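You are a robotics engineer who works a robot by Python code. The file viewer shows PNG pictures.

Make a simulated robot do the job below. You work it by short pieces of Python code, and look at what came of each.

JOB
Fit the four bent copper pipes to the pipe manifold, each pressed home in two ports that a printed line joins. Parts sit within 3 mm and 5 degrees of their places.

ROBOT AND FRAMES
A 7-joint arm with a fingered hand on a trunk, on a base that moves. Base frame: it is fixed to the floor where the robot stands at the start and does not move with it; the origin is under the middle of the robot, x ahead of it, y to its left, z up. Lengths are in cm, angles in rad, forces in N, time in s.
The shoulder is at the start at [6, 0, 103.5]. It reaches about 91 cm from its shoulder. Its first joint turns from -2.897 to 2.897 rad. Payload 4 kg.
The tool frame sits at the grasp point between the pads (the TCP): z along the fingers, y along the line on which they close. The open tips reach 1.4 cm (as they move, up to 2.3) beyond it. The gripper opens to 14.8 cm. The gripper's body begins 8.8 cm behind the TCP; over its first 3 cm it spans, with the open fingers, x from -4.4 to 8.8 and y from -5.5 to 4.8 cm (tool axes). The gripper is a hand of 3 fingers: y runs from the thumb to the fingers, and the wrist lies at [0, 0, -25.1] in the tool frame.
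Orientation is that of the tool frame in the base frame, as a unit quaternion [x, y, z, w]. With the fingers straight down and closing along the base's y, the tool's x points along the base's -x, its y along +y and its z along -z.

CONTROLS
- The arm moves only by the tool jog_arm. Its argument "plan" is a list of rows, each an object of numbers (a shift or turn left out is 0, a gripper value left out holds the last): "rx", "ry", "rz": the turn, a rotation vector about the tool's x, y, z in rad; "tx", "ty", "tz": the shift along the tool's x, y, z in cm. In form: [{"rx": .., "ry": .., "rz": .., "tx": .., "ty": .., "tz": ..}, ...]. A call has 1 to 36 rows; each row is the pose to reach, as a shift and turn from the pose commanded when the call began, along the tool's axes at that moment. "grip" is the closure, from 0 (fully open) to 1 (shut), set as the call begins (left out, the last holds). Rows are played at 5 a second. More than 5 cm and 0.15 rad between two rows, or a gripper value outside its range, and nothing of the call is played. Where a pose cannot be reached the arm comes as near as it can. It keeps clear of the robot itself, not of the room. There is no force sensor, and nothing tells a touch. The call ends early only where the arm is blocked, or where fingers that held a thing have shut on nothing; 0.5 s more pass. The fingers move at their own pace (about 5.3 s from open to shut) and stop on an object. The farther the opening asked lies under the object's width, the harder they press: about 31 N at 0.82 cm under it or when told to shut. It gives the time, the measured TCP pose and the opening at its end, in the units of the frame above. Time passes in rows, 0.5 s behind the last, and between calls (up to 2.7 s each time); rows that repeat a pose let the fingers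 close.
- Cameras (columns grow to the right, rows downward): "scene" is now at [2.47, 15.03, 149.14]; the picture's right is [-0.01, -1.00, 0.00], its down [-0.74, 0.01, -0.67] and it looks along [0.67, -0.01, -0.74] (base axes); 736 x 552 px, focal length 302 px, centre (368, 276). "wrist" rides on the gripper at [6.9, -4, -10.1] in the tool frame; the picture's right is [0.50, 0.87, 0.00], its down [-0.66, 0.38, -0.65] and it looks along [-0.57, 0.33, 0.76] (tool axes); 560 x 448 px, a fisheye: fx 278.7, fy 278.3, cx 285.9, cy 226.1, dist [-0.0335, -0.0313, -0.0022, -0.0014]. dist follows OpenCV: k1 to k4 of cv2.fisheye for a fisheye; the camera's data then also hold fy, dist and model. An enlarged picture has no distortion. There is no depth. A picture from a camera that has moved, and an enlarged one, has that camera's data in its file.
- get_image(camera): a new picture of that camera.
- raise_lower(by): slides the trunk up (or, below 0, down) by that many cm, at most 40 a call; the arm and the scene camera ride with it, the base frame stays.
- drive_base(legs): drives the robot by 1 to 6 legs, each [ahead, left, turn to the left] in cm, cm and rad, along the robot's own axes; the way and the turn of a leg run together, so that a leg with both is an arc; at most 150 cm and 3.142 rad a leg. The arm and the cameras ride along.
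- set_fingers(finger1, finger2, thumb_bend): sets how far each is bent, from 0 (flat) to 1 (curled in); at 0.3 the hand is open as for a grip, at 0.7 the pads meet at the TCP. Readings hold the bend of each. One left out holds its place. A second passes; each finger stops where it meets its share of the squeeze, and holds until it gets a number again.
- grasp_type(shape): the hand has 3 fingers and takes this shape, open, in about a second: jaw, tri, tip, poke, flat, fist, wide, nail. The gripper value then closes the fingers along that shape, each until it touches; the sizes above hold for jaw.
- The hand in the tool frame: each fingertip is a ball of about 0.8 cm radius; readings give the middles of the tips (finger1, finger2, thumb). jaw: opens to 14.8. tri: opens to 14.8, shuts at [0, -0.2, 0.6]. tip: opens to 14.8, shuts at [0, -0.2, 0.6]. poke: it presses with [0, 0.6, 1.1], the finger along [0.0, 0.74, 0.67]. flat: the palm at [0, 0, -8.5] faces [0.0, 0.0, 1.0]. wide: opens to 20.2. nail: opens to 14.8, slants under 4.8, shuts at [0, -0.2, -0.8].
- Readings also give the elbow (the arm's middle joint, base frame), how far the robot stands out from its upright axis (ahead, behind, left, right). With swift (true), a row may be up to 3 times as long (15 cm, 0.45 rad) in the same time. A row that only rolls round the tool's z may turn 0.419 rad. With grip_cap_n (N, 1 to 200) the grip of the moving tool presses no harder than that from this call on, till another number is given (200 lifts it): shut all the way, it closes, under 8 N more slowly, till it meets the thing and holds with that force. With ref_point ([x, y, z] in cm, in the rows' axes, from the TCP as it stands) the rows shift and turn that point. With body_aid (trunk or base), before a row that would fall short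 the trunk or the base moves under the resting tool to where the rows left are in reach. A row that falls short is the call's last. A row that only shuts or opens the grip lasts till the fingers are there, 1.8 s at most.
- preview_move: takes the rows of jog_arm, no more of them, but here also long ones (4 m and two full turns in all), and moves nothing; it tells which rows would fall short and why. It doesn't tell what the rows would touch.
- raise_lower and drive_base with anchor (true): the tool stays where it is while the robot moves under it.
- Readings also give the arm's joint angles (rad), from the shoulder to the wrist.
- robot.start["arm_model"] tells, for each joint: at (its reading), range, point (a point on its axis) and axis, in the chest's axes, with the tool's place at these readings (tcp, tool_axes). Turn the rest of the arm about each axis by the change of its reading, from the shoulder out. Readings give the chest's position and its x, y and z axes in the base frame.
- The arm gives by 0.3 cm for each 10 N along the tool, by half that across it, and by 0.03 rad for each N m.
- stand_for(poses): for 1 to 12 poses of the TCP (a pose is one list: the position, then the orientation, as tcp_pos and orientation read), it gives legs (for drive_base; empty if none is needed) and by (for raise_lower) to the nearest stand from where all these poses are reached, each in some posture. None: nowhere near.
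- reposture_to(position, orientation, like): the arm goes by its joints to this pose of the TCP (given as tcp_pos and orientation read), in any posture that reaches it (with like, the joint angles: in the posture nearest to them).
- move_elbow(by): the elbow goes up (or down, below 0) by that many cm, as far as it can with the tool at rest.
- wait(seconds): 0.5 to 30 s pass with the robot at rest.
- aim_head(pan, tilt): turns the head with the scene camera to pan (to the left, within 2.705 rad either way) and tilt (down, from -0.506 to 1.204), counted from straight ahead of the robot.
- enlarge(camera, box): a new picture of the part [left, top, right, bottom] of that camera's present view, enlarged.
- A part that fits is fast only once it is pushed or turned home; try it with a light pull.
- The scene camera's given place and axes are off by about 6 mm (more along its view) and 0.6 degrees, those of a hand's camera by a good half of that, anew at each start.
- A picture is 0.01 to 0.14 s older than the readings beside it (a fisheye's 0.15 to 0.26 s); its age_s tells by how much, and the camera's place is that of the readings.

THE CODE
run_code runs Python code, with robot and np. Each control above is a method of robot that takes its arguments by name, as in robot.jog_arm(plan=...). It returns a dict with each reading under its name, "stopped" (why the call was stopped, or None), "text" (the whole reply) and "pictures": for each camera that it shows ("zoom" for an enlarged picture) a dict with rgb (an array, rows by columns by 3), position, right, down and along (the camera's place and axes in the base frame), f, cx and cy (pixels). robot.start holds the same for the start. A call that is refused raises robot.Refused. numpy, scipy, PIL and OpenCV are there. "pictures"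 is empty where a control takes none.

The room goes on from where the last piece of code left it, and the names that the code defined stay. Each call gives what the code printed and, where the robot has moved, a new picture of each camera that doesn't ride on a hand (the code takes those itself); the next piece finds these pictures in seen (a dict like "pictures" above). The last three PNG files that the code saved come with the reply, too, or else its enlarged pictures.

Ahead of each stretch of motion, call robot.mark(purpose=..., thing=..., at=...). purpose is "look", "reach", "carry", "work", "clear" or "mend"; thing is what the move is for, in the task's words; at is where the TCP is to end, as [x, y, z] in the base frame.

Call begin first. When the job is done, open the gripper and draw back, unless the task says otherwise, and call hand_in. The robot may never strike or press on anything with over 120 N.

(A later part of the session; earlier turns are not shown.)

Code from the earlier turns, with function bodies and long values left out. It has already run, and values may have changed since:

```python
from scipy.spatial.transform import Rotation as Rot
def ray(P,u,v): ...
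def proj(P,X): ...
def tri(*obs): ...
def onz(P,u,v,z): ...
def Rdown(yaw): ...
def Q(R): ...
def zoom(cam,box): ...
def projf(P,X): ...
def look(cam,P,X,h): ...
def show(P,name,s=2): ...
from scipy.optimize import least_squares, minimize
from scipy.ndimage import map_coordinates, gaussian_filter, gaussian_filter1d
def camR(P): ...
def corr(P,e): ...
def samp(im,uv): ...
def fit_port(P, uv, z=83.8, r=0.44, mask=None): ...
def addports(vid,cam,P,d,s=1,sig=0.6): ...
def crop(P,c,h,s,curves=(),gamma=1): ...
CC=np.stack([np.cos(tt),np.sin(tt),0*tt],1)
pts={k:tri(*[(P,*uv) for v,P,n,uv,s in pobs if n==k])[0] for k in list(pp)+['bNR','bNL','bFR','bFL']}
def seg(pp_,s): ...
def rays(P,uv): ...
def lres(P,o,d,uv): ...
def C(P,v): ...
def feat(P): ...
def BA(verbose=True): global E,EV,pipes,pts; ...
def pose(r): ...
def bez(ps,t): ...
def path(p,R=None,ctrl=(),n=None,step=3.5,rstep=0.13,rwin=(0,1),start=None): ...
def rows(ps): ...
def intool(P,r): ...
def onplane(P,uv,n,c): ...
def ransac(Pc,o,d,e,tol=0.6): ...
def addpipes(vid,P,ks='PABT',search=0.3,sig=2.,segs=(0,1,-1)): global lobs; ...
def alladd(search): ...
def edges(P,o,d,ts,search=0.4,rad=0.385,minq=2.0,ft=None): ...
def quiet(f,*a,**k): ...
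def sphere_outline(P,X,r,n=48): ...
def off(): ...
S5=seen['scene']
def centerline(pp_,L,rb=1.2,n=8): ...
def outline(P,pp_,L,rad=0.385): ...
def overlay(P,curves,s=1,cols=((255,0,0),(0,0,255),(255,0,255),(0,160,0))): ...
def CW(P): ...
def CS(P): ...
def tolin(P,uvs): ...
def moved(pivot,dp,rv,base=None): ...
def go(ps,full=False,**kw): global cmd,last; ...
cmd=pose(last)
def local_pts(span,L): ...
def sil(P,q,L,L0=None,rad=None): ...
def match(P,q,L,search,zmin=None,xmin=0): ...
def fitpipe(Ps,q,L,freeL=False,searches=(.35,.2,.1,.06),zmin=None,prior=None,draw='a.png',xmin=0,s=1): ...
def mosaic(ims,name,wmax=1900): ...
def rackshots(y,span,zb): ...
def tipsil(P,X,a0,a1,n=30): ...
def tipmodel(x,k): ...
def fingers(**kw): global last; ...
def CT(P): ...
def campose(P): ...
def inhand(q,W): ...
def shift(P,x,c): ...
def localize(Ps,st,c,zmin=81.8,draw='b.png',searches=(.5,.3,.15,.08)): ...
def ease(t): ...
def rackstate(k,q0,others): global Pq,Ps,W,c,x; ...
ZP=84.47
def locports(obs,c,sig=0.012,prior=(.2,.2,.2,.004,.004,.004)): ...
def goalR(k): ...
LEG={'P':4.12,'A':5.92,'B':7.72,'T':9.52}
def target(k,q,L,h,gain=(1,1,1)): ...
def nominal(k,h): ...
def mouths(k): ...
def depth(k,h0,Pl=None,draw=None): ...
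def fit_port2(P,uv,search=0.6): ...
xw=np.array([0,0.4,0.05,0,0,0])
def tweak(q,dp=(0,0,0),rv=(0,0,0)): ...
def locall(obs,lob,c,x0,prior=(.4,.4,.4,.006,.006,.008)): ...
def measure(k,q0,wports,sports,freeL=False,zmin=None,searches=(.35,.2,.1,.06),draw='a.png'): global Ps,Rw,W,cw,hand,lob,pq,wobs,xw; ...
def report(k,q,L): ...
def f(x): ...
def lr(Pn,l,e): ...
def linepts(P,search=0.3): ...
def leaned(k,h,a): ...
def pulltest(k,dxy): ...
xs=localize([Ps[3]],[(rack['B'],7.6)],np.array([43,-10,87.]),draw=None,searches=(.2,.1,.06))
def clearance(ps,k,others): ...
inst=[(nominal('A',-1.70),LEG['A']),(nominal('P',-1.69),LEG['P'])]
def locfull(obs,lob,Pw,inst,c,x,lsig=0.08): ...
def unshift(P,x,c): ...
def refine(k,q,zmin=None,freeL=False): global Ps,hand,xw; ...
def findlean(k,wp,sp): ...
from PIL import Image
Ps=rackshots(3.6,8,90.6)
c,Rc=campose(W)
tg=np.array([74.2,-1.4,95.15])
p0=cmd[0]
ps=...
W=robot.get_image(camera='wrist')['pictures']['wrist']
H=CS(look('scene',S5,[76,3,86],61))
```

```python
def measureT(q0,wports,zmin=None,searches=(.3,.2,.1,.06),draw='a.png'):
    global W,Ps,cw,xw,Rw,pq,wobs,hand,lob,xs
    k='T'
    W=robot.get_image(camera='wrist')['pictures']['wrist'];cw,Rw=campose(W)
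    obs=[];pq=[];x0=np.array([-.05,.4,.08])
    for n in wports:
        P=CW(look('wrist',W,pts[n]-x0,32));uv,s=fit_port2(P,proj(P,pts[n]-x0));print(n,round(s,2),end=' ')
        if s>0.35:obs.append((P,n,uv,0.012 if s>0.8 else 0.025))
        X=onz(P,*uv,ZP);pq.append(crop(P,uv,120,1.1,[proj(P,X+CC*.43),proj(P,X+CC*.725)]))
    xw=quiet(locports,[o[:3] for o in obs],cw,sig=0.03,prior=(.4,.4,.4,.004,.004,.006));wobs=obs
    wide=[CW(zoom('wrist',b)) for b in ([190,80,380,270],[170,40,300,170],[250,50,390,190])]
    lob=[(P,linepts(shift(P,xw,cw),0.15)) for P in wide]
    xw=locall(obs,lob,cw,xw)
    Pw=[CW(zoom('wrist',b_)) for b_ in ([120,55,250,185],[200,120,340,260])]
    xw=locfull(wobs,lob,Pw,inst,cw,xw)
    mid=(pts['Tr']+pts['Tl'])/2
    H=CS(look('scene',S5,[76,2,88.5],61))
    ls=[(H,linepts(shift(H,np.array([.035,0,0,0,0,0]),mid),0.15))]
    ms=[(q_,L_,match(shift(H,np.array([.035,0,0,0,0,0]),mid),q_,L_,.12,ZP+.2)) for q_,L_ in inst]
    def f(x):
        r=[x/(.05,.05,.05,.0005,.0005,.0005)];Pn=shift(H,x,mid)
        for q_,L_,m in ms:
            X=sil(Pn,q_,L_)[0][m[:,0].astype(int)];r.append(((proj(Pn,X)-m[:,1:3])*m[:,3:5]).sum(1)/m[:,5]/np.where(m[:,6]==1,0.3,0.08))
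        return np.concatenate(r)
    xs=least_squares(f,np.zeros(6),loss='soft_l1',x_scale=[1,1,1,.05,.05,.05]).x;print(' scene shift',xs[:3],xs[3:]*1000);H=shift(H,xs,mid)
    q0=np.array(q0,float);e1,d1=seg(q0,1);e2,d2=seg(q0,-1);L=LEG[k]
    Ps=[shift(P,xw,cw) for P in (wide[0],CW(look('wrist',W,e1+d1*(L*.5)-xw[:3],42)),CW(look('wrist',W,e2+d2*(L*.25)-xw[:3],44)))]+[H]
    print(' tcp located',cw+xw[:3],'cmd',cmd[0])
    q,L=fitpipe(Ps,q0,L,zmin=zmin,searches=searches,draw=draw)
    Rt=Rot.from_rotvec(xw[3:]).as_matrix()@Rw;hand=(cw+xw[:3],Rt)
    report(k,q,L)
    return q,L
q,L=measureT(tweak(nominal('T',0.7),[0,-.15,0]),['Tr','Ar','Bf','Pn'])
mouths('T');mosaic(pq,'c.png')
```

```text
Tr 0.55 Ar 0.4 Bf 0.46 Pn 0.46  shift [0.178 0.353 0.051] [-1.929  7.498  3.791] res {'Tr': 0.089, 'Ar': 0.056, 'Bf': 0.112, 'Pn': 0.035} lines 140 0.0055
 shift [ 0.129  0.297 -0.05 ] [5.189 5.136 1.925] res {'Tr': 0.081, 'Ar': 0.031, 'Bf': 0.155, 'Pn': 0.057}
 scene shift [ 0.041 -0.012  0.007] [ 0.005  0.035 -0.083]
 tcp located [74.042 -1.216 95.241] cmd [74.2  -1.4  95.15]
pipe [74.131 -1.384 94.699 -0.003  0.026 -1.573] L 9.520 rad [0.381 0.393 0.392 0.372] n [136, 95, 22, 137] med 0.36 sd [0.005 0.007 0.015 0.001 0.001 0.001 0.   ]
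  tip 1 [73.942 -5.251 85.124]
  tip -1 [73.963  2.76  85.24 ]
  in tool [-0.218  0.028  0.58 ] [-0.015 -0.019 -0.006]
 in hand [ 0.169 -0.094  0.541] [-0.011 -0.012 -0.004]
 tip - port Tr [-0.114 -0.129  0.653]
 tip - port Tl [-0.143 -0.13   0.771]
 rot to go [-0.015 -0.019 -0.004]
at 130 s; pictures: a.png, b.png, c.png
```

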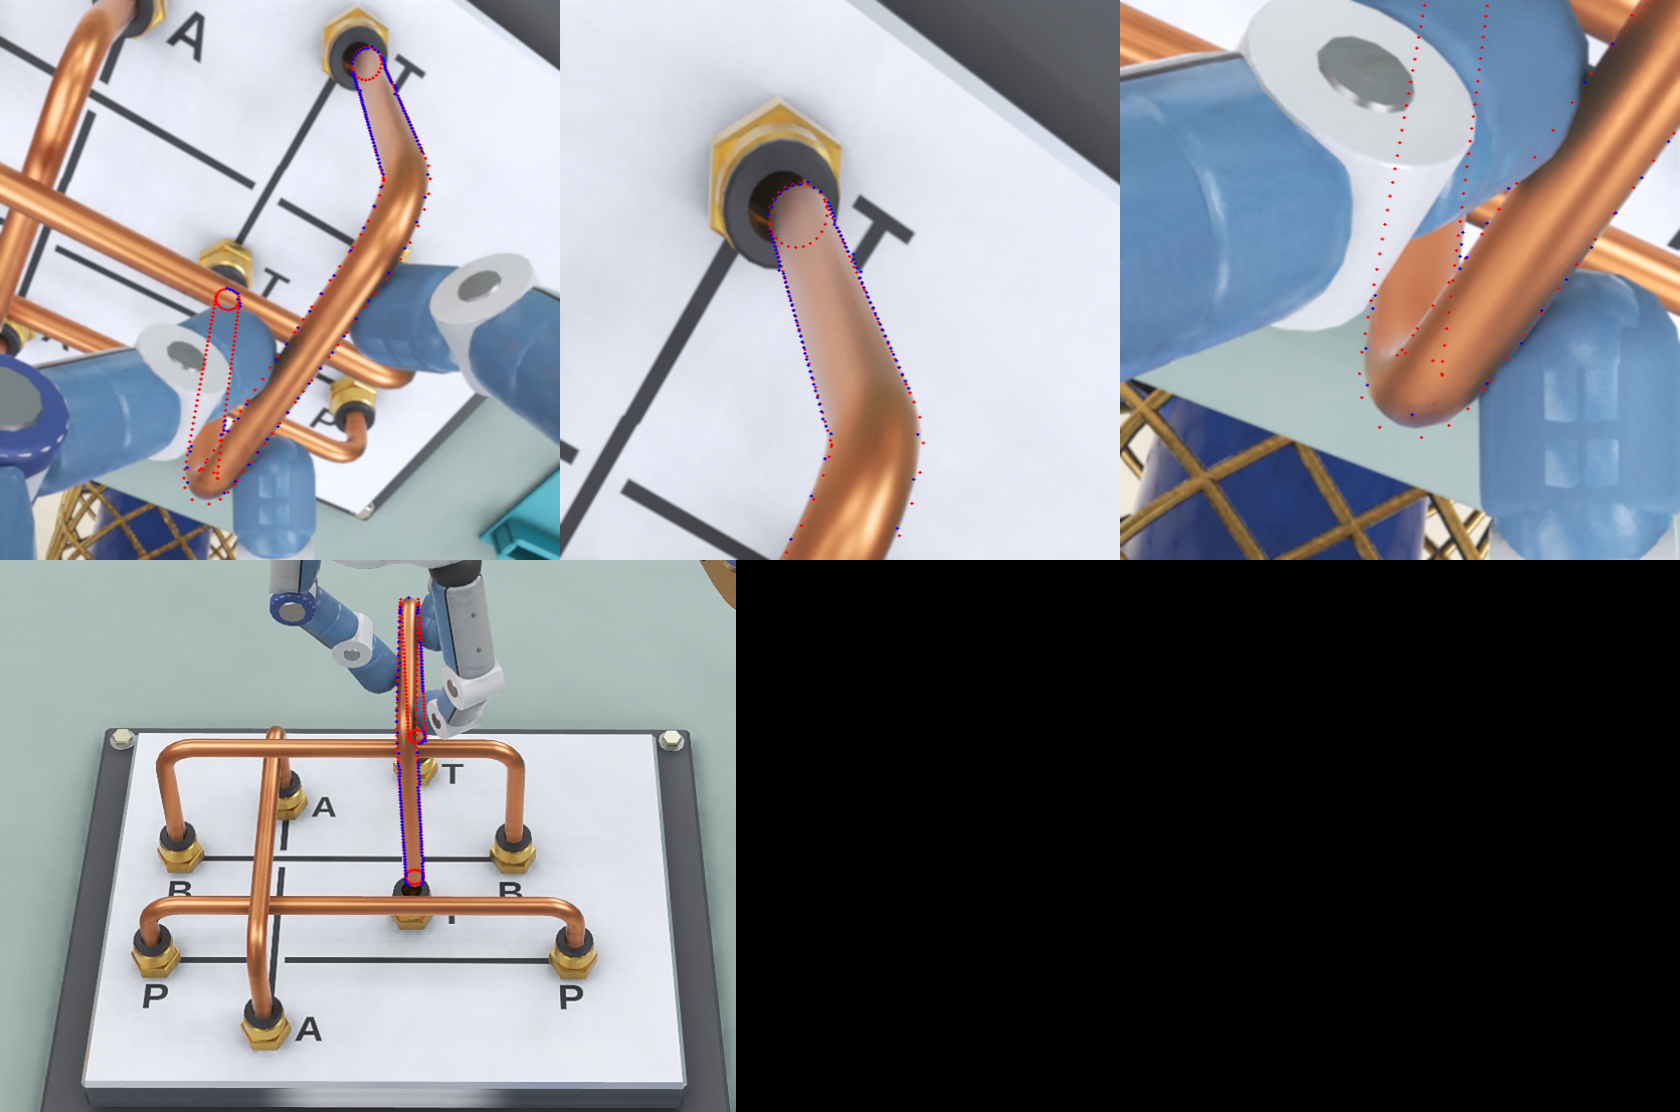

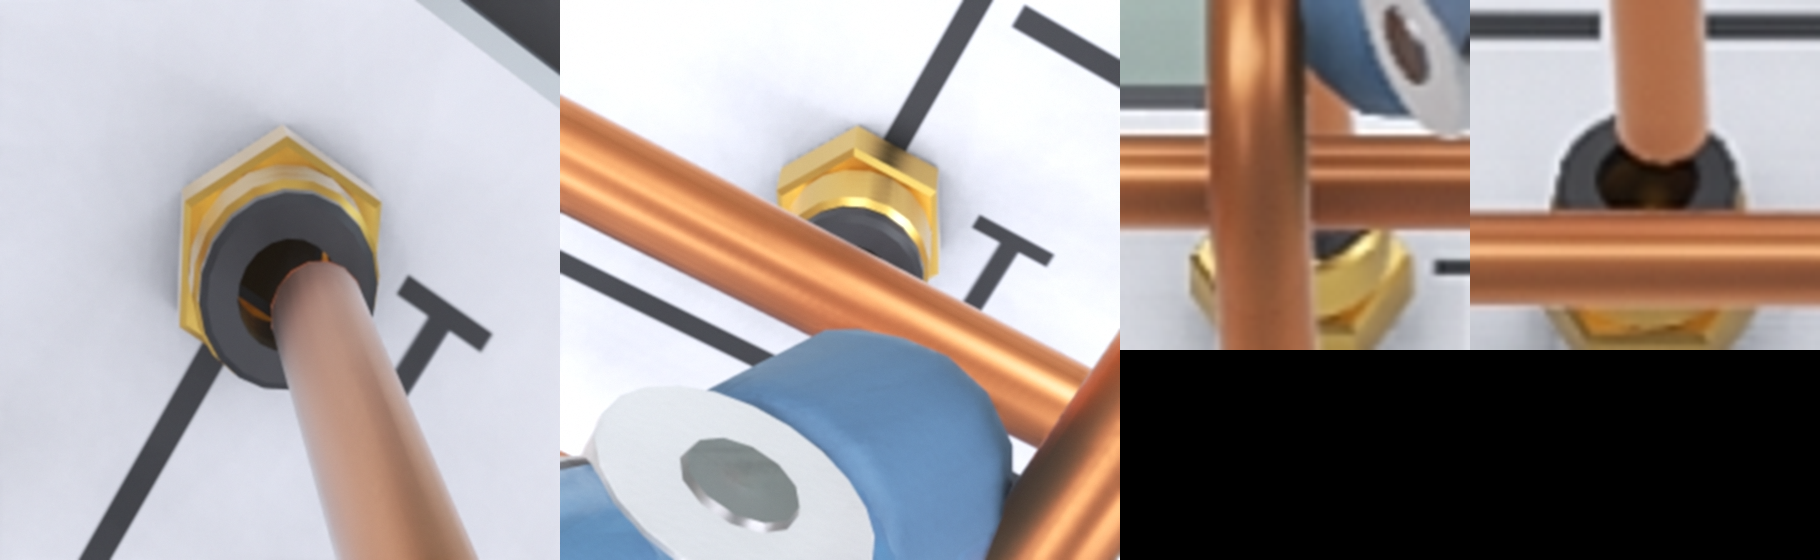

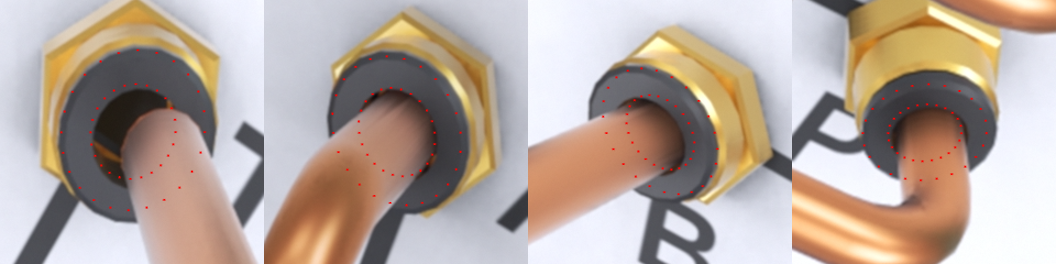

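```python
def rimpts(P,n,allp,r,search=0.12,far=False):
    # edge points on a port's rim (radius r at the port top), leaving out what pipes hide; P already shifted
    t=np.linspace(0,2*np.pi,96,endpoint=False);C=np.stack([np.cos(t),np.sin(t),0*t],1);X0=pts[n]
    O=np.vstack([centerline(o,L_) for o,L_ in allp]);O=O[O[:,2]>ZP]
    g=P['rgb'].astype(float);out=[];H,Wd=g.shape[:2]
    vv=X0-P['position'];vh=vv[:2]/np.linalg.norm(vv[:2])
    for c in C:
        X=X0+c*r;v=X-P['position'];v/=np.linalg.norm(v)
        if np.linalg.norm(np.cross(O-P['position'],v),axis=1).min()<0.50:continue
        if far and c[:2]@vh<0.1:continue
        ss=np.arange(-search-.06,search+.06,0.004);uv=proj(P,X0+c*(r+ss[:,None]))
        if uv.min()<2 or uv[:,0].max()>Wd-3 or uv[:,1].max()>H-3:continue
        pr=samp(g,uv);lum=pr.mean(1);d=gaussian_filter1d(lum,3,order=1)*(np.abs(ss)<=search);j=np.argmax(d)
        a=pr[max(0,j-12)];b=pr[min(len(ss)-1,j+12)]
        if r<.5 and not(a.mean()<50 and 40<b.mean()<110 and abs(b[0]-b[2])<18 and b.mean()-a.mean()>15):continue
        if r>.5 and not(a.mean()<110 and abs(a[0]-a[2])<18 and b.mean()-a.mean()>40):continue
        out.append(uv[j])
    return np.array(out).reshape(-1,2)
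allp=inst+[(q,L)];ims=[]
for n in ['Tr','Ar','Bf','Pn']:
    P=shift(CW(look('wrist',W,pts[n]-xw[:3],28)),xw,cw);ee=[]
    for r_,far in((.43,False),(.75,True)):
        e=rimpts(P,n,allp,r_,far=far);ee.append(e)
        if len(e):
            D=np.array([onz(P,*u,ZP) for u in e])-pts[n];print(n,r_,len(e),np.c_[np.degrees(np.arctan2(D[:,1],D[:,0])),np.linalg.norm(D[:,:2],axis=1)*1000].round().astype(int)[::2].tolist())
    ims.append(crop(P,proj(P,pts[n]),120,2,[np.vstack([proj(P,pts[n]+CC*.43),proj(P,pts[n]+CC*.75)]),np.vstack(ee)]))
mosaic(ims,'c.png')
```

```text
Tr 0.43 37 [[0, 454], [8, 450], [15, 454], [23, 454], [30, 450], [60, 450], [68, 454], [75, 450], [83, 454], [-71, 454], [-64, 450], [-56, 454], [-49, 450], [-41, 450], [-34, 454], [-26, 450], [-19, 454], [-11, 450], [-4, 450]]
Tr 0.75 13 [[79, 786], [86, 786], [94, 782], [101, 782], [109, 786], [-143, 798], [-135, 802]]
Ar 0.75 20 [[0, 782], [8, 774], [15, 778], [116, 830], [124, 790], [131, 798], [139, 794], [146, 806], [-15, 794], [-7, 790]]
Bf 0.75 14 [[0, 766], [101, 774], [120, 866], [-30, 770], [-23, 774], [-15, 762], [-8, 762]]
Pn 0.75 21 [[49, 782], [56, 774], [64, 770], [71, 770], [79, 758], [173, 766], [-180, 774], [-172, 778], [-165, 782], [-157, 786], [-150, 790]]
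at 130 s; pictures: c.png
```

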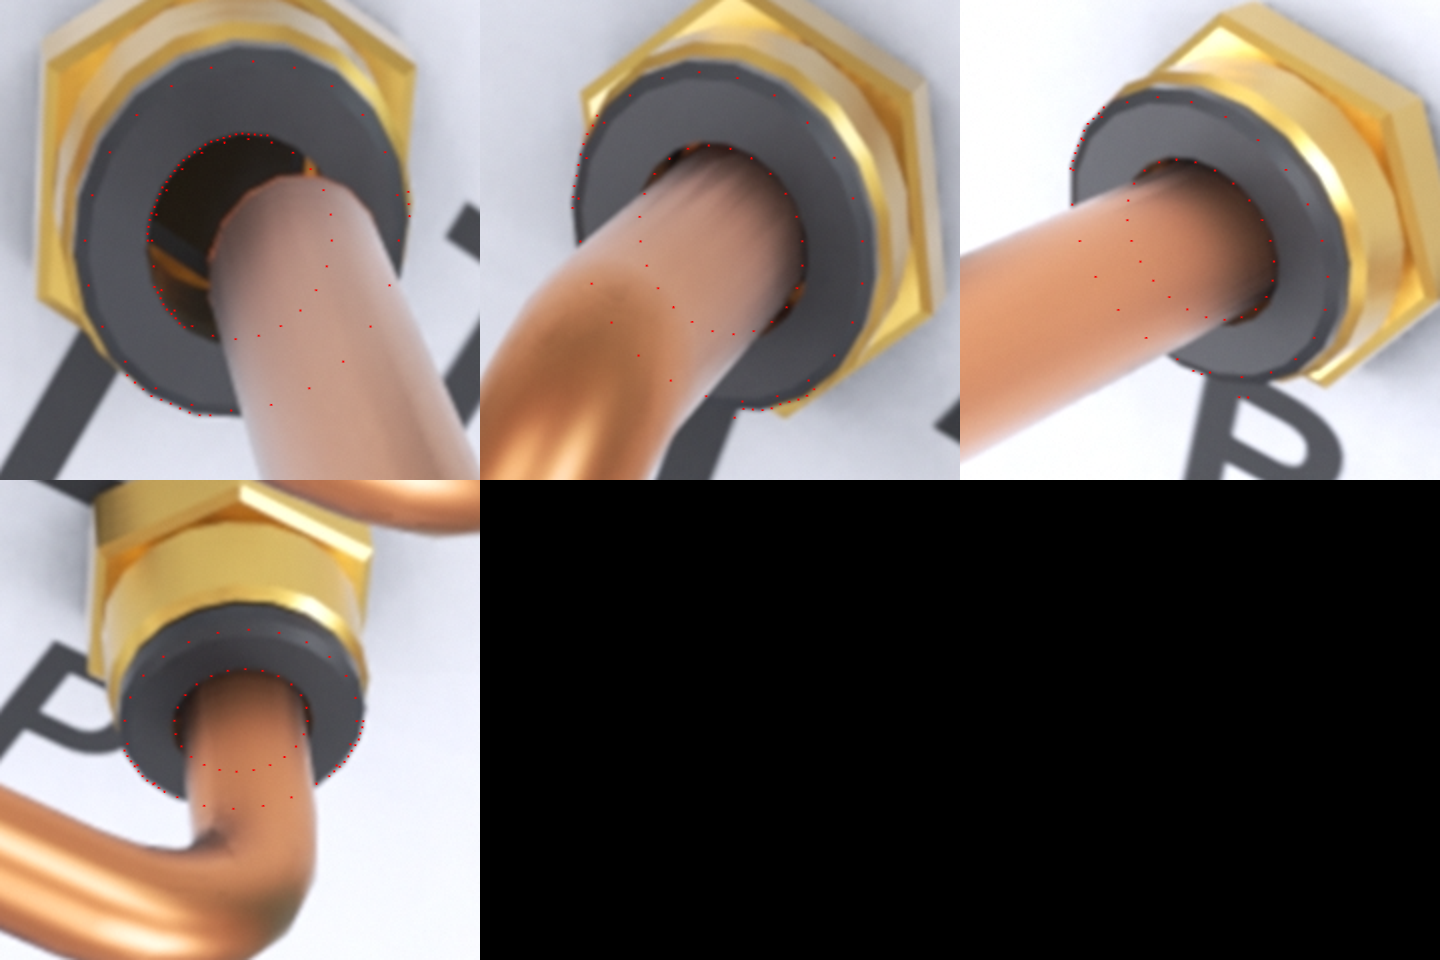

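```python
p1,Rr=target('T',q,L,0.2);print(p1-cmd[0])
ps=path(p1,Rr,n=4);go(ps+ps[-1:])
q,L=measureT(nominal('T',0.2),['Tr','Ar','Bf','Pn'],searches=(.25,.15,.1,.06))
def rimcheck(q):
    P=shift(CW(look('wrist',W,pts['Tr']-xw[:3],28)),xw,cw);e=rimpts(P,'Tr',inst+[(q,LEG['T'])],.45);e2=rimpts(P,'Tr',inst+[(q,LEG['T'])],.78,far=True)
    for e_ in(e,e2):
        if len(e_):
            D=np.array([onz(P,*u,ZP) for u in e_])-pts['Tr'];print(np.c_[np.degrees(np.arctan2(D[:,1],D[:,0])),np.linalg.norm(D[:,:2],axis=1)*1000].round().astype(int)[::3].tolist())
rimcheck(q);mouths('T')
```

```text
[-0.059  0.277 -0.514]
t 130.8 tcp [74.14 -1.3  94.69] err [-0.001 -0.177  0.054] rot err [ 0.     0.002 -0.001] gap 1.47 [[2.2, 1.0, 0.47], [-2.2, 1.06, 0.46], [-0.01, -1.11, 0.53]] [0.62, 0.62, 0.68]
Tr 0.64 Ar 0.46 Bf 0.46 Pn 0.47  shift [0.112 0.44  0.116] [-3.371  6.76   2.993] res {'Tr': 0.102, 'Ar': 0.062, 'Bf': 0.004, 'Pn': 0.029} lines 135 0.0048
 shift [0.048 0.427 0.069] [-1.014  1.91   0.697] res {'Tr': 0.087, 'Ar': 0.083, 'Bf': 0.01, 'Pn': 0.057}
 scene shift [ 0.048 -0.021  0.004] [ 0.01   0.054 -0.07 ]
 tcp located [74.049 -0.93  94.703] cmd [74.141 -1.123 94.636]
pipe [74.127 -1.084 94.094 -0.005 -0.013 -1.58 ] L 9.520 rad [0.382 0.393 0.392 0.379] n [130, 95, 21, 138] med 0.34 sd [0.005 0.007 0.016 0.001 0.001 0.001 0.   ]
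  tip 1 [74.139 -5.2   84.621]
  tip -1 [74.209  2.811 84.529]
  in tool [-0.224  0.027  0.592] [-0.012 -0.003 -0.008]
 in hand [ 0.144 -0.07   0.612] [-0.011 -0.004 -0.004]
 tip - port Tr [ 0.083 -0.078  0.151]
 tip - port Tl [ 0.103 -0.079  0.059]
 rot to go [0.012 0.005 0.003]
[[79, 788], [90, 784], [-165, 772], [-154, 772], [-143, 788], [-131, 796]]
at 131 s; pictures: scene, a.png, b.png
```

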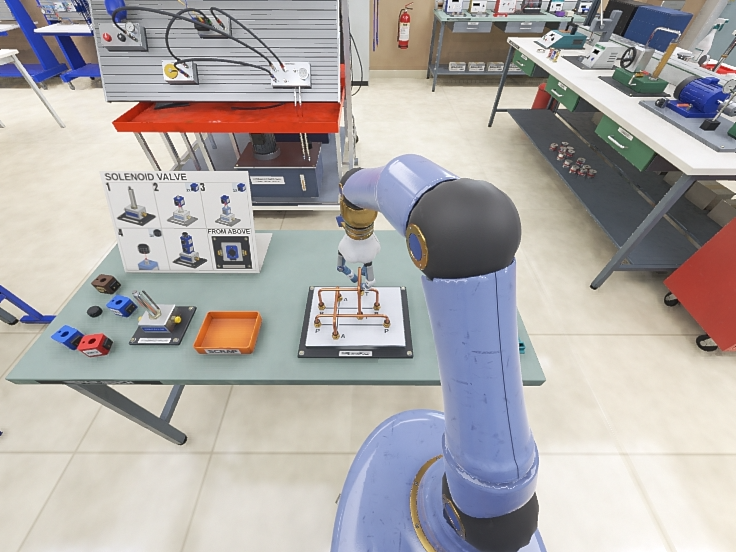

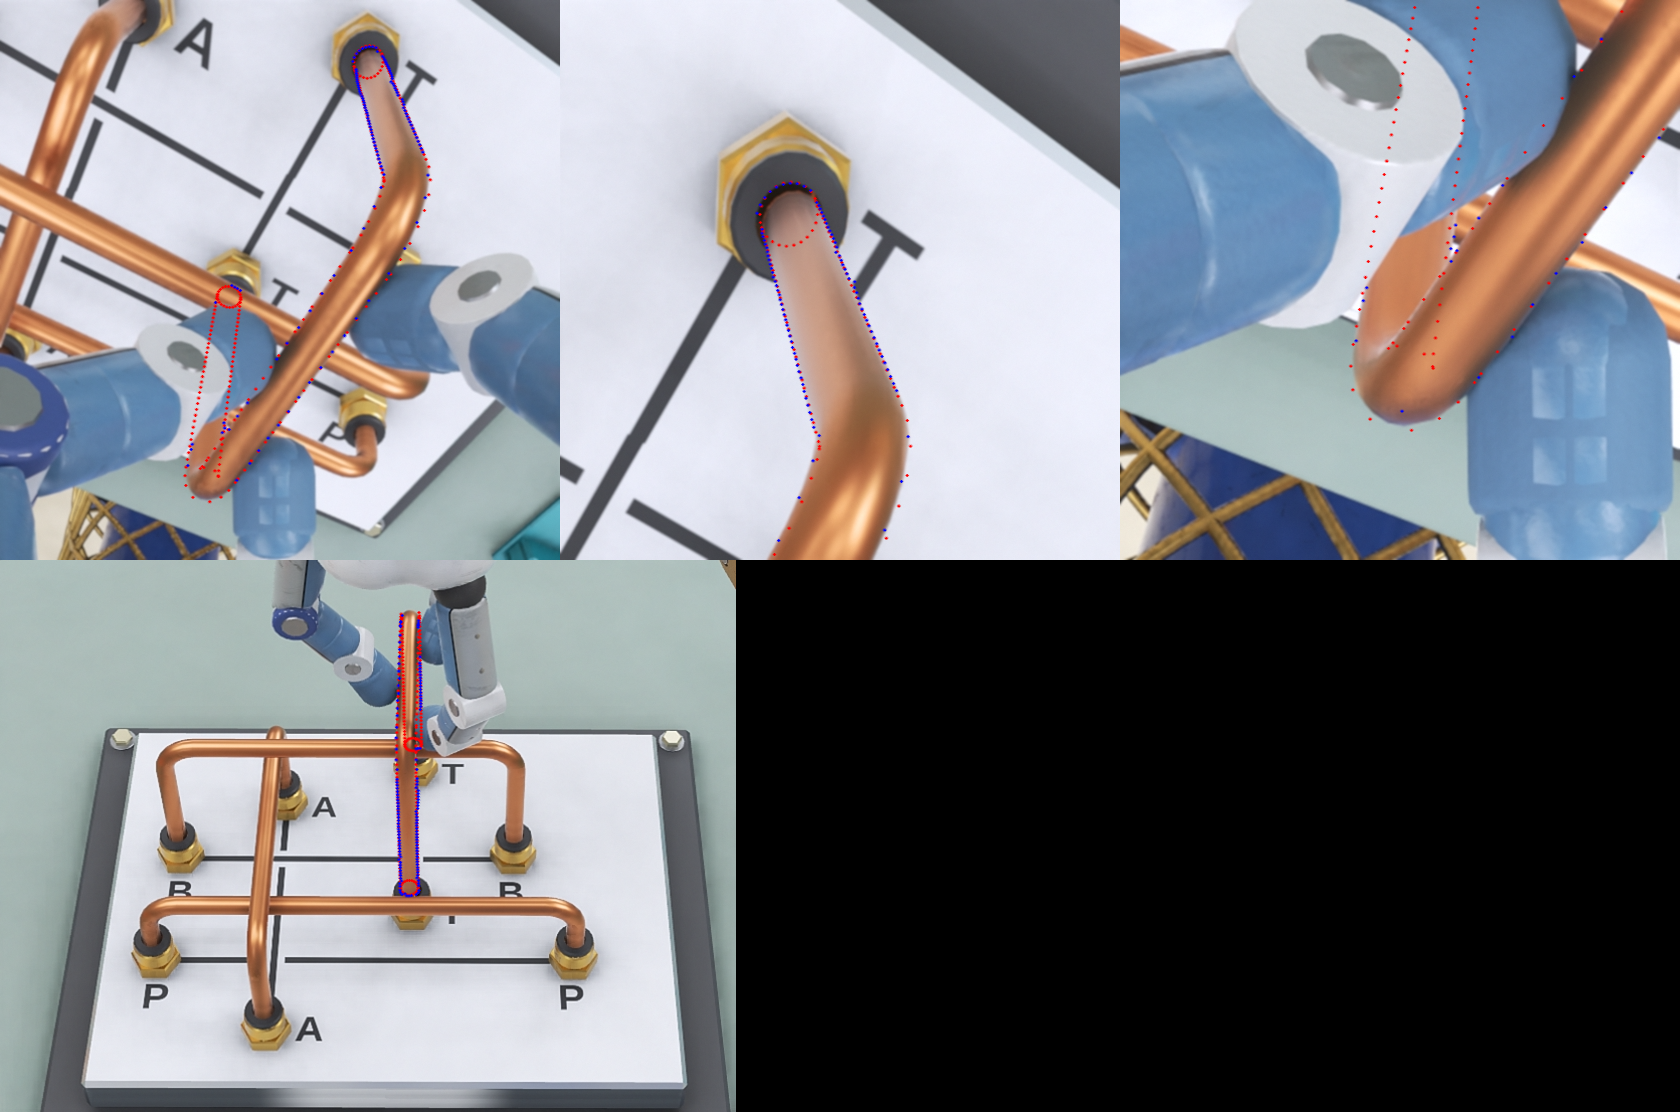

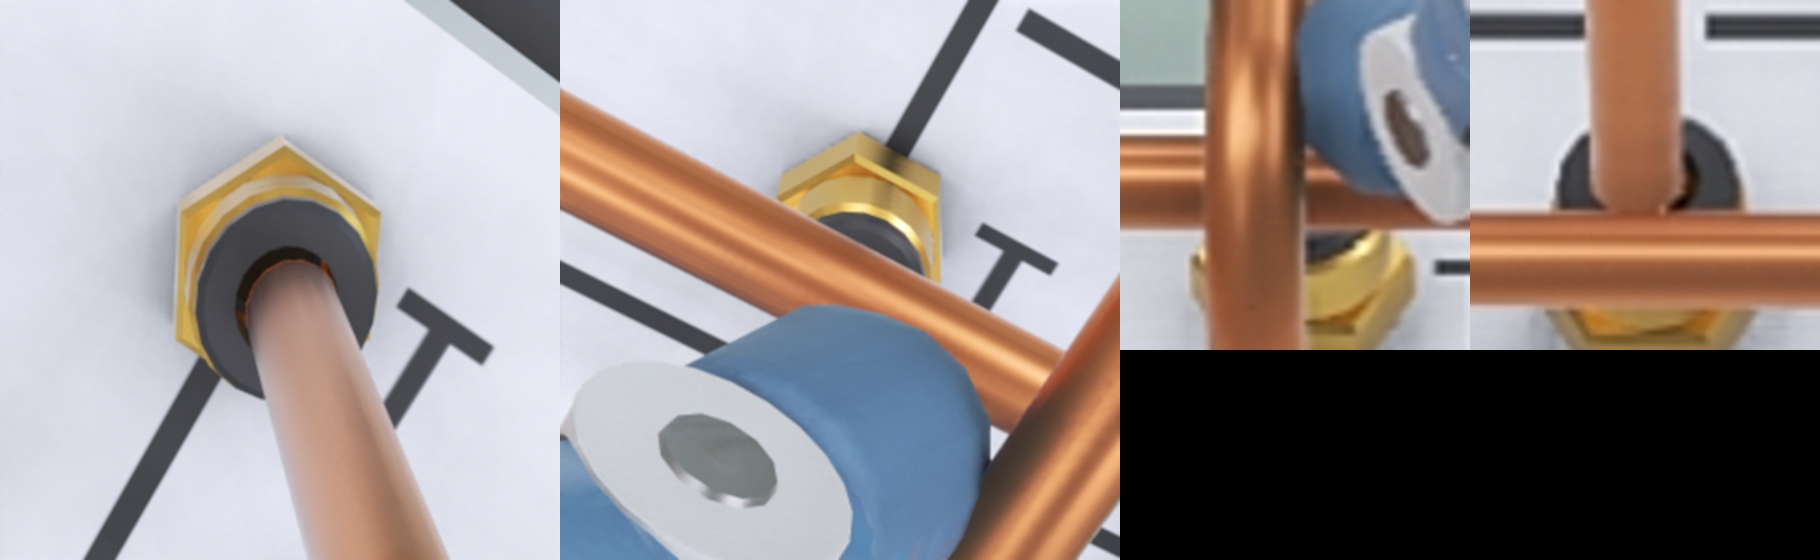

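```python
def fromhand(ih):
    return np.r_[hand[0]+hand[1]@ih[:3],Rot.from_matrix(hand[1]@Rot.from_rotvec(ih[3:]).as_matrix()@np.diag([1,-1,-1])).as_rotvec(),8.012]
ihT=np.array([0.169,-0.094,0.541,-0.0105,-0.012,-0.004])
q0=fromhand(ihT);report('T',q0,L)
q,L=fitpipe(Ps,q0,L,searches=(.06,.05));report('T',q,L)
mosaic([crop(Ps[1],proj(Ps[1],pts['Tr']),70,4,[outline(Ps[1],q,L),proj(Ps[1],pts['Tr']+CC*.452)]),crop(Ps[3],proj(Ps[3],pts['Tl']),28,10,[outline(Ps[3],q,L),proj(Ps[3],pts['Tl']+CC*.452),proj(Ps[3],pts['Tl']+CC*.78)])],'b.png')
```

```text
in hand [ 0.169 -0.094  0.541] [-0.01  -0.012 -0.004]
 tip - port Tr [ 0.111 -0.026  0.189]
 tip - port Tl [ 0.129 -0.026  0.162]
 rot to go [0.003 0.005 0.002]
pipe [74.132 -1.091 94.11  -0.005 -0.012 -1.579] L 9.520 rad [0.382 0.393 0.391 0.381] n [128, 95, 20, 135] med 0.31 sd [0.004 0.007 0.016 0.001 0.001 0.001 0.   ]
  tip 1 [74.14  -5.197 84.633]
  tip -1 [74.209  2.814 84.549]
  in tool [-0.217  0.022  0.576] [-0.012 -0.004 -0.008]
 in hand [ 0.151 -0.075  0.596] [-0.011 -0.005 -0.004]
 tip - port Tr [ 0.084 -0.075  0.163]
 tip - port Tl [ 0.103 -0.076  0.079]
 rot to go [0.011 0.005 0.002]
at 131 s; pictures: a.png, b.png
```

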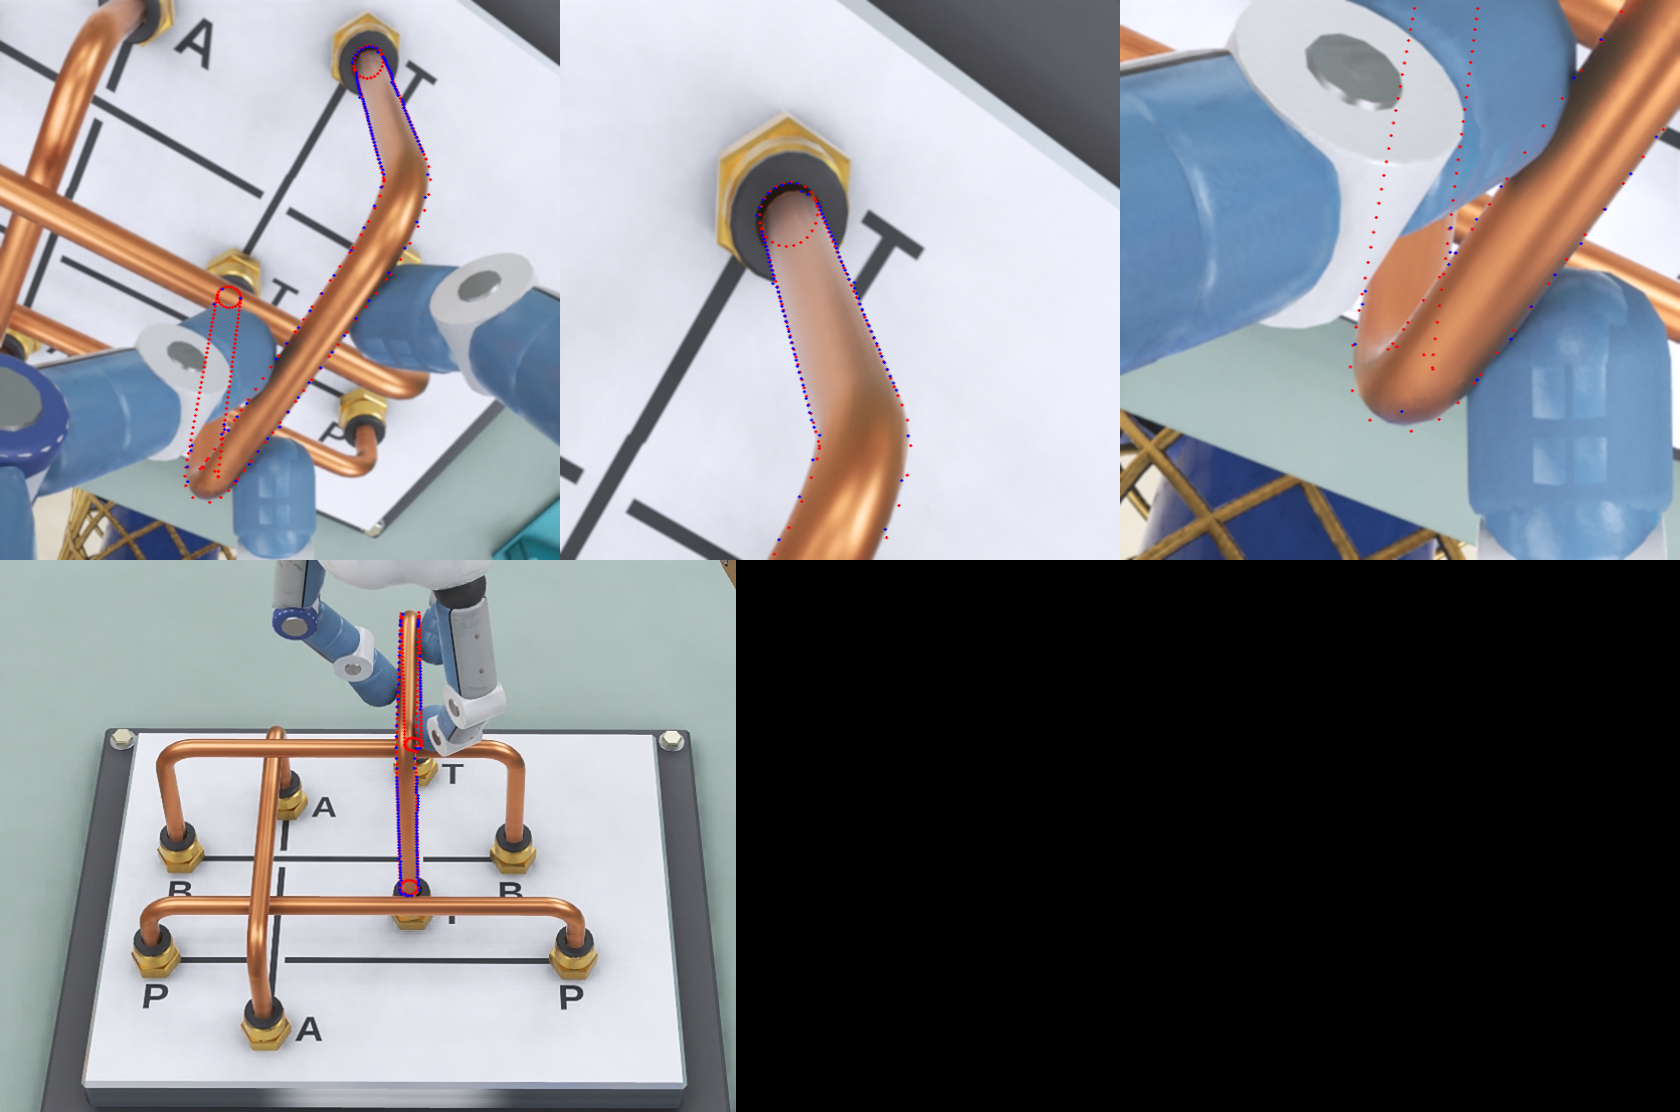

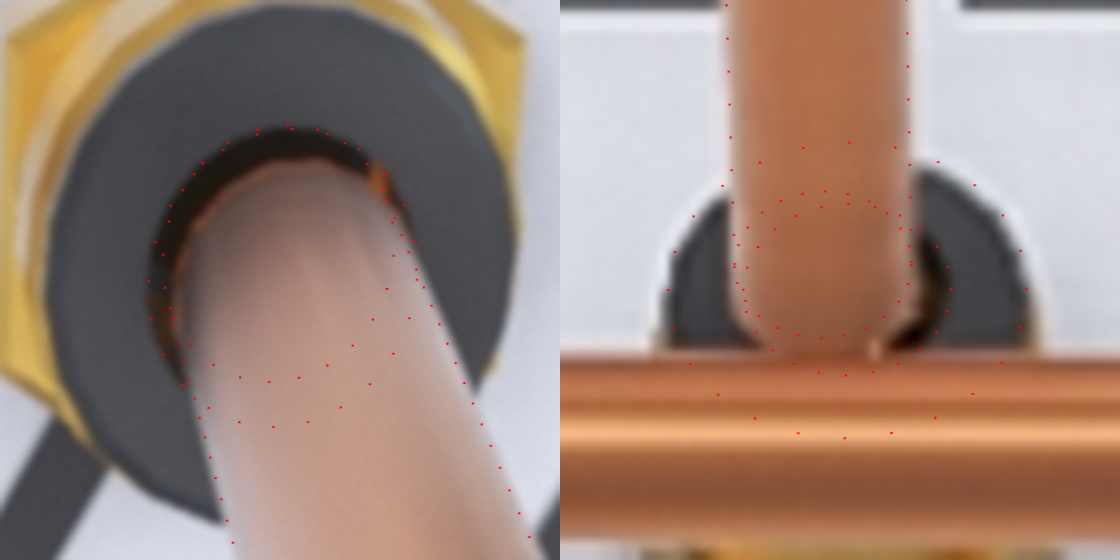

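```python
_match0=match
def match_notip(P,q,L,search,zmin=None,xmin=0):
    m=_match0(P,q,L,search,zmin,xmin)
    if P['rgb'].shape[0]==P['rgb'].shape[1] and len(m):
        X=sil(P,q,L)[0][m[:,0].astype(int)];m=m[(m[:,6]!=3)&(X[:,2]>q[2]-L+1.2)]
    return m
match=match_notip
q1,_=fitpipe(Ps,q0,L,searches=(.08,.06,.05));report('T',q1,L)
# visible end in the wrist picture
P=Ps[1];e,d=seg(q1,1);g=P['rgb'].astype(float);red=g[...,0]-g[...,2]
for c_ in (0,.15,.3):
    X0=e+d*(L-c_);vv=P['position']-X0;a0=np.arctan2(vv[1],vv[0]);o=[]
    for a in a0+np.linspace(-1.2,1.2,9):
        ss=np.arange(.2,.5,.003);pr=samp(g[...,0],proj(P,X0+ss[:,None]*[np.cos(a),np.sin(a),0]));o.append(round(float(ss[np.argmin(gaussian_filter1d(pr,3,order=1))]),3))
    print(c_,round(np.degrees(a0)),o)
mosaic([crop(Ps[1],proj(Ps[1],pts['Tr']),70,4,[outline(Ps[1],q1,L)]),crop(Ps[3],proj(Ps[3],pts['Tl']),28,10,[outline(Ps[3],q1,L)])],'b.png')
```

```text
pipe [74.127 -1.089 94.094 -0.004 -0.014 -1.579] L 9.520 rad [0.381 0.392 0.39  0.381] n [102, 73, 19, 137] med 0.32 sd [0.006 0.008 0.02  0.001 0.002 0.001 0.   ]
  tip 1 [74.15  -5.204 84.62 ]
  tip -1 [74.215  2.807 84.528]
  in tool [-0.219  0.027  0.593] [-0.011 -0.003 -0.009]
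 in hand [ 0.148 -0.069  0.613] [-0.01  -0.004 -0.005]
 tip - port Tr [ 0.094 -0.082  0.15 ]
 tip - port Tl [ 0.109 -0.083  0.059]
 rot to go [0.012 0.006 0.002]
0 -34 [0.323, 0.302, 0.269, 0.266, 0.257, 0.263, 0.275, 0.302, 0.335]
0.15 -34 [0.347, 0.326, 0.299, 0.299, 0.287, 0.296, 0.302, 0.32, 0.35]
0.3 -34 [0.428, 0.344, 0.332, 0.329, 0.32, 0.326, 0.335, 0.35, 0.365]
at 131 s; pictures: a.png, b.png
```

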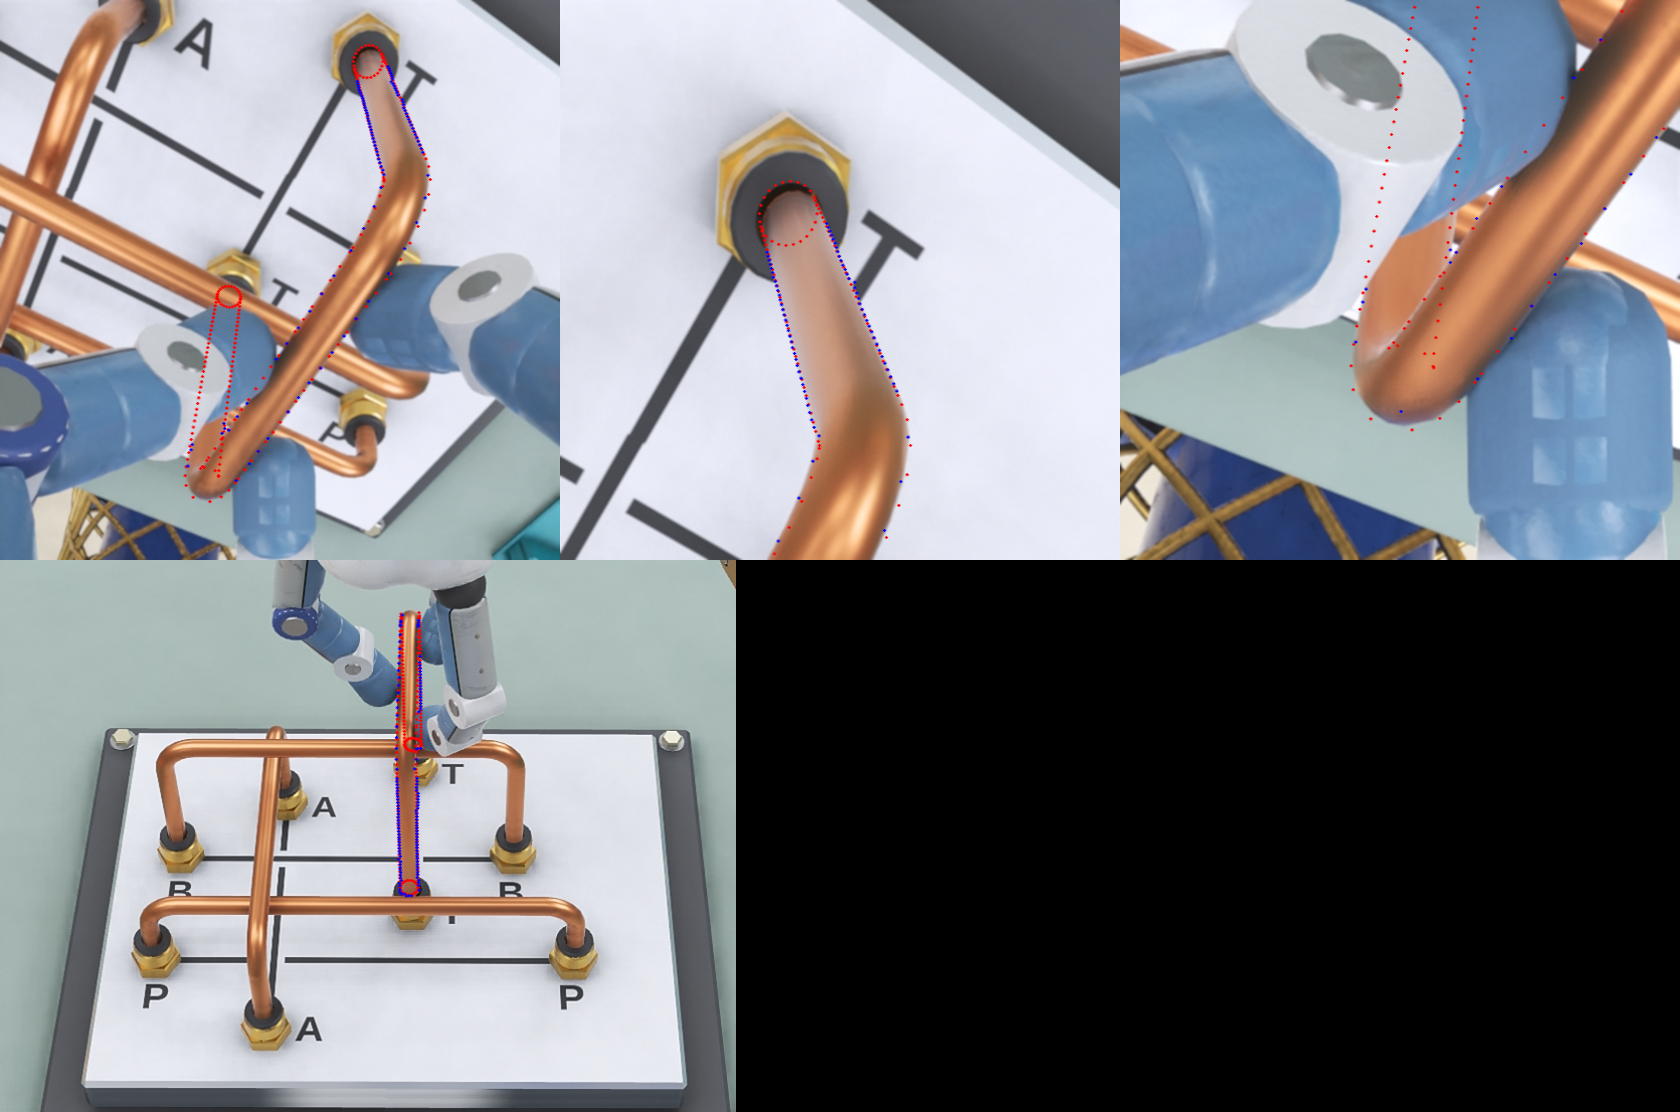

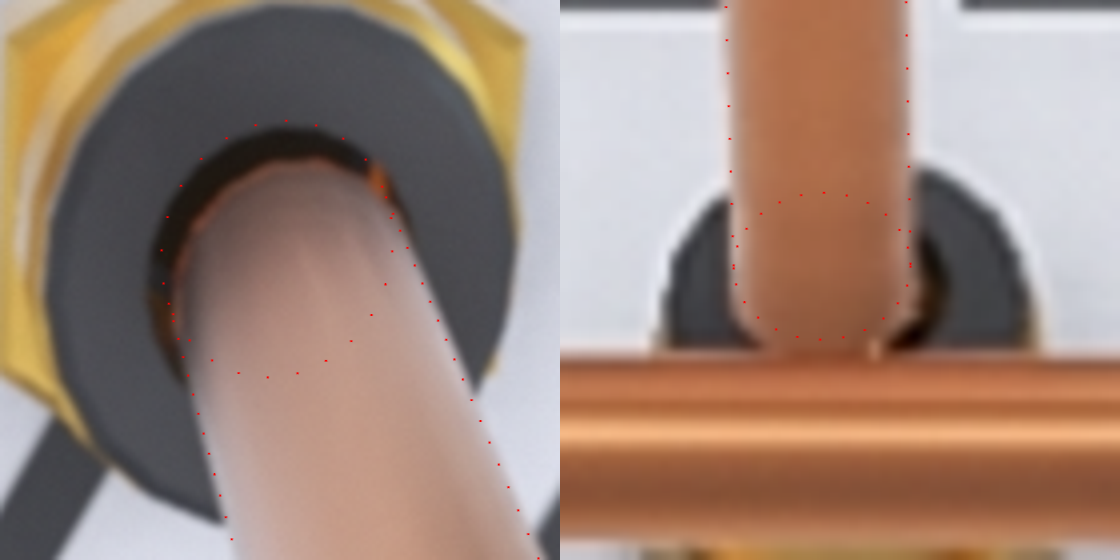

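```python
def tipuv(P,q):
    e,d=seg(q,1);g=P['rgb'].astype(float);X0=e+d*LEG['T'];vv=P['position']-X0;a0=np.arctan2(vv[1],vv[0]);o=[]
    for a in a0+np.linspace(-1.1,1.1,15):
        ss=np.arange(.2,.55,.003);uv=proj(P,X0+ss[:,None]*[np.cos(a),np.sin(a),0]);o.append(uv[np.argmin(gaussian_filter1d(samp(g[...,0],uv),3,order=1))])
    return np.array(o)
tu=tipuv(Ps[1],q1)
def pr(qq):
    e,d=seg(qq,1);X0=e+d*LEG['T'];D=np.array([onz(Ps[1],*u,X0[2]) for u in tu])-X0
    return np.repeat((np.linalg.norm(D[:,:2],axis=1)-0.39)/0.02,4)
def match_T(P,q,L,search,zmin=None,xmin=0):
    m=match_notip(P,q,L,search,zmin,xmin)
    if P['rgb'].shape[0]!=P['rgb'].shape[1] and len(m):
        X=sil(P,q,L)[0][m[:,0].astype(int)];m=m[(X[:,1]>1.5)&(X[:,2]<q[2]-4.5)&(m[:,6]!=3)]
    return m
match=match_T
q2,_=fitpipe(Ps,tweak(q1,[-0.05,0.05,0],[0.005,0,-0.012]),L,searches=(.12,.08,.06),prior=pr);report('T',q2,L);print(pr(q2)[::4])
mosaic([crop(Ps[1],proj(Ps[1],pts['Tr']),70,4,[outline(Ps[1],q2,L)]),crop(Ps[3],proj(Ps[3],pts['Tl']),28,10,[outline(Ps[3],q2,L)]),crop(Ps[3],proj(Ps[3],q2[:3]+[0,-2,0]),47,6,[outline(Ps[3],q2,L)]),crop(Ps[3],proj(Ps[3],q2[:3]+[0,3,0]),47,6,[outline(Ps[3],q2,L)])],'b.png')
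```

```text
pipe [74.147 -1.082 94.158 -0.006 -0.001 -1.587] L 9.520 rad [0.384 0.396 0.389 0.372] n [104, 73, 20, 50] med 0.19 sd [0.02  0.019 0.058 0.001 0.003 0.002 0.   ]
  tip 1 [74.053 -5.131 84.657]
  tip -1 [74.184  2.88  84.62 ]
  in tool [-0.226  0.006  0.528] [-0.02  -0.009 -0.001]
 in hand [ 0.142 -0.091  0.548] [-0.019 -0.011  0.004]
 tip - port Tr [-0.003 -0.009  0.187]
 tip - port Tl [ 0.078 -0.011  0.15 ]
 rot to go [ 0.005 -0.003  0.01 ]
[ 0.192  0.418  0.248 -0.182 -0.135  0.102 -0.067 -0.194 -0.277 -0.019 -0.168 -0.275  0.092 -0.086  0.064]
at 131 s; pictures: a.png, b.png
```

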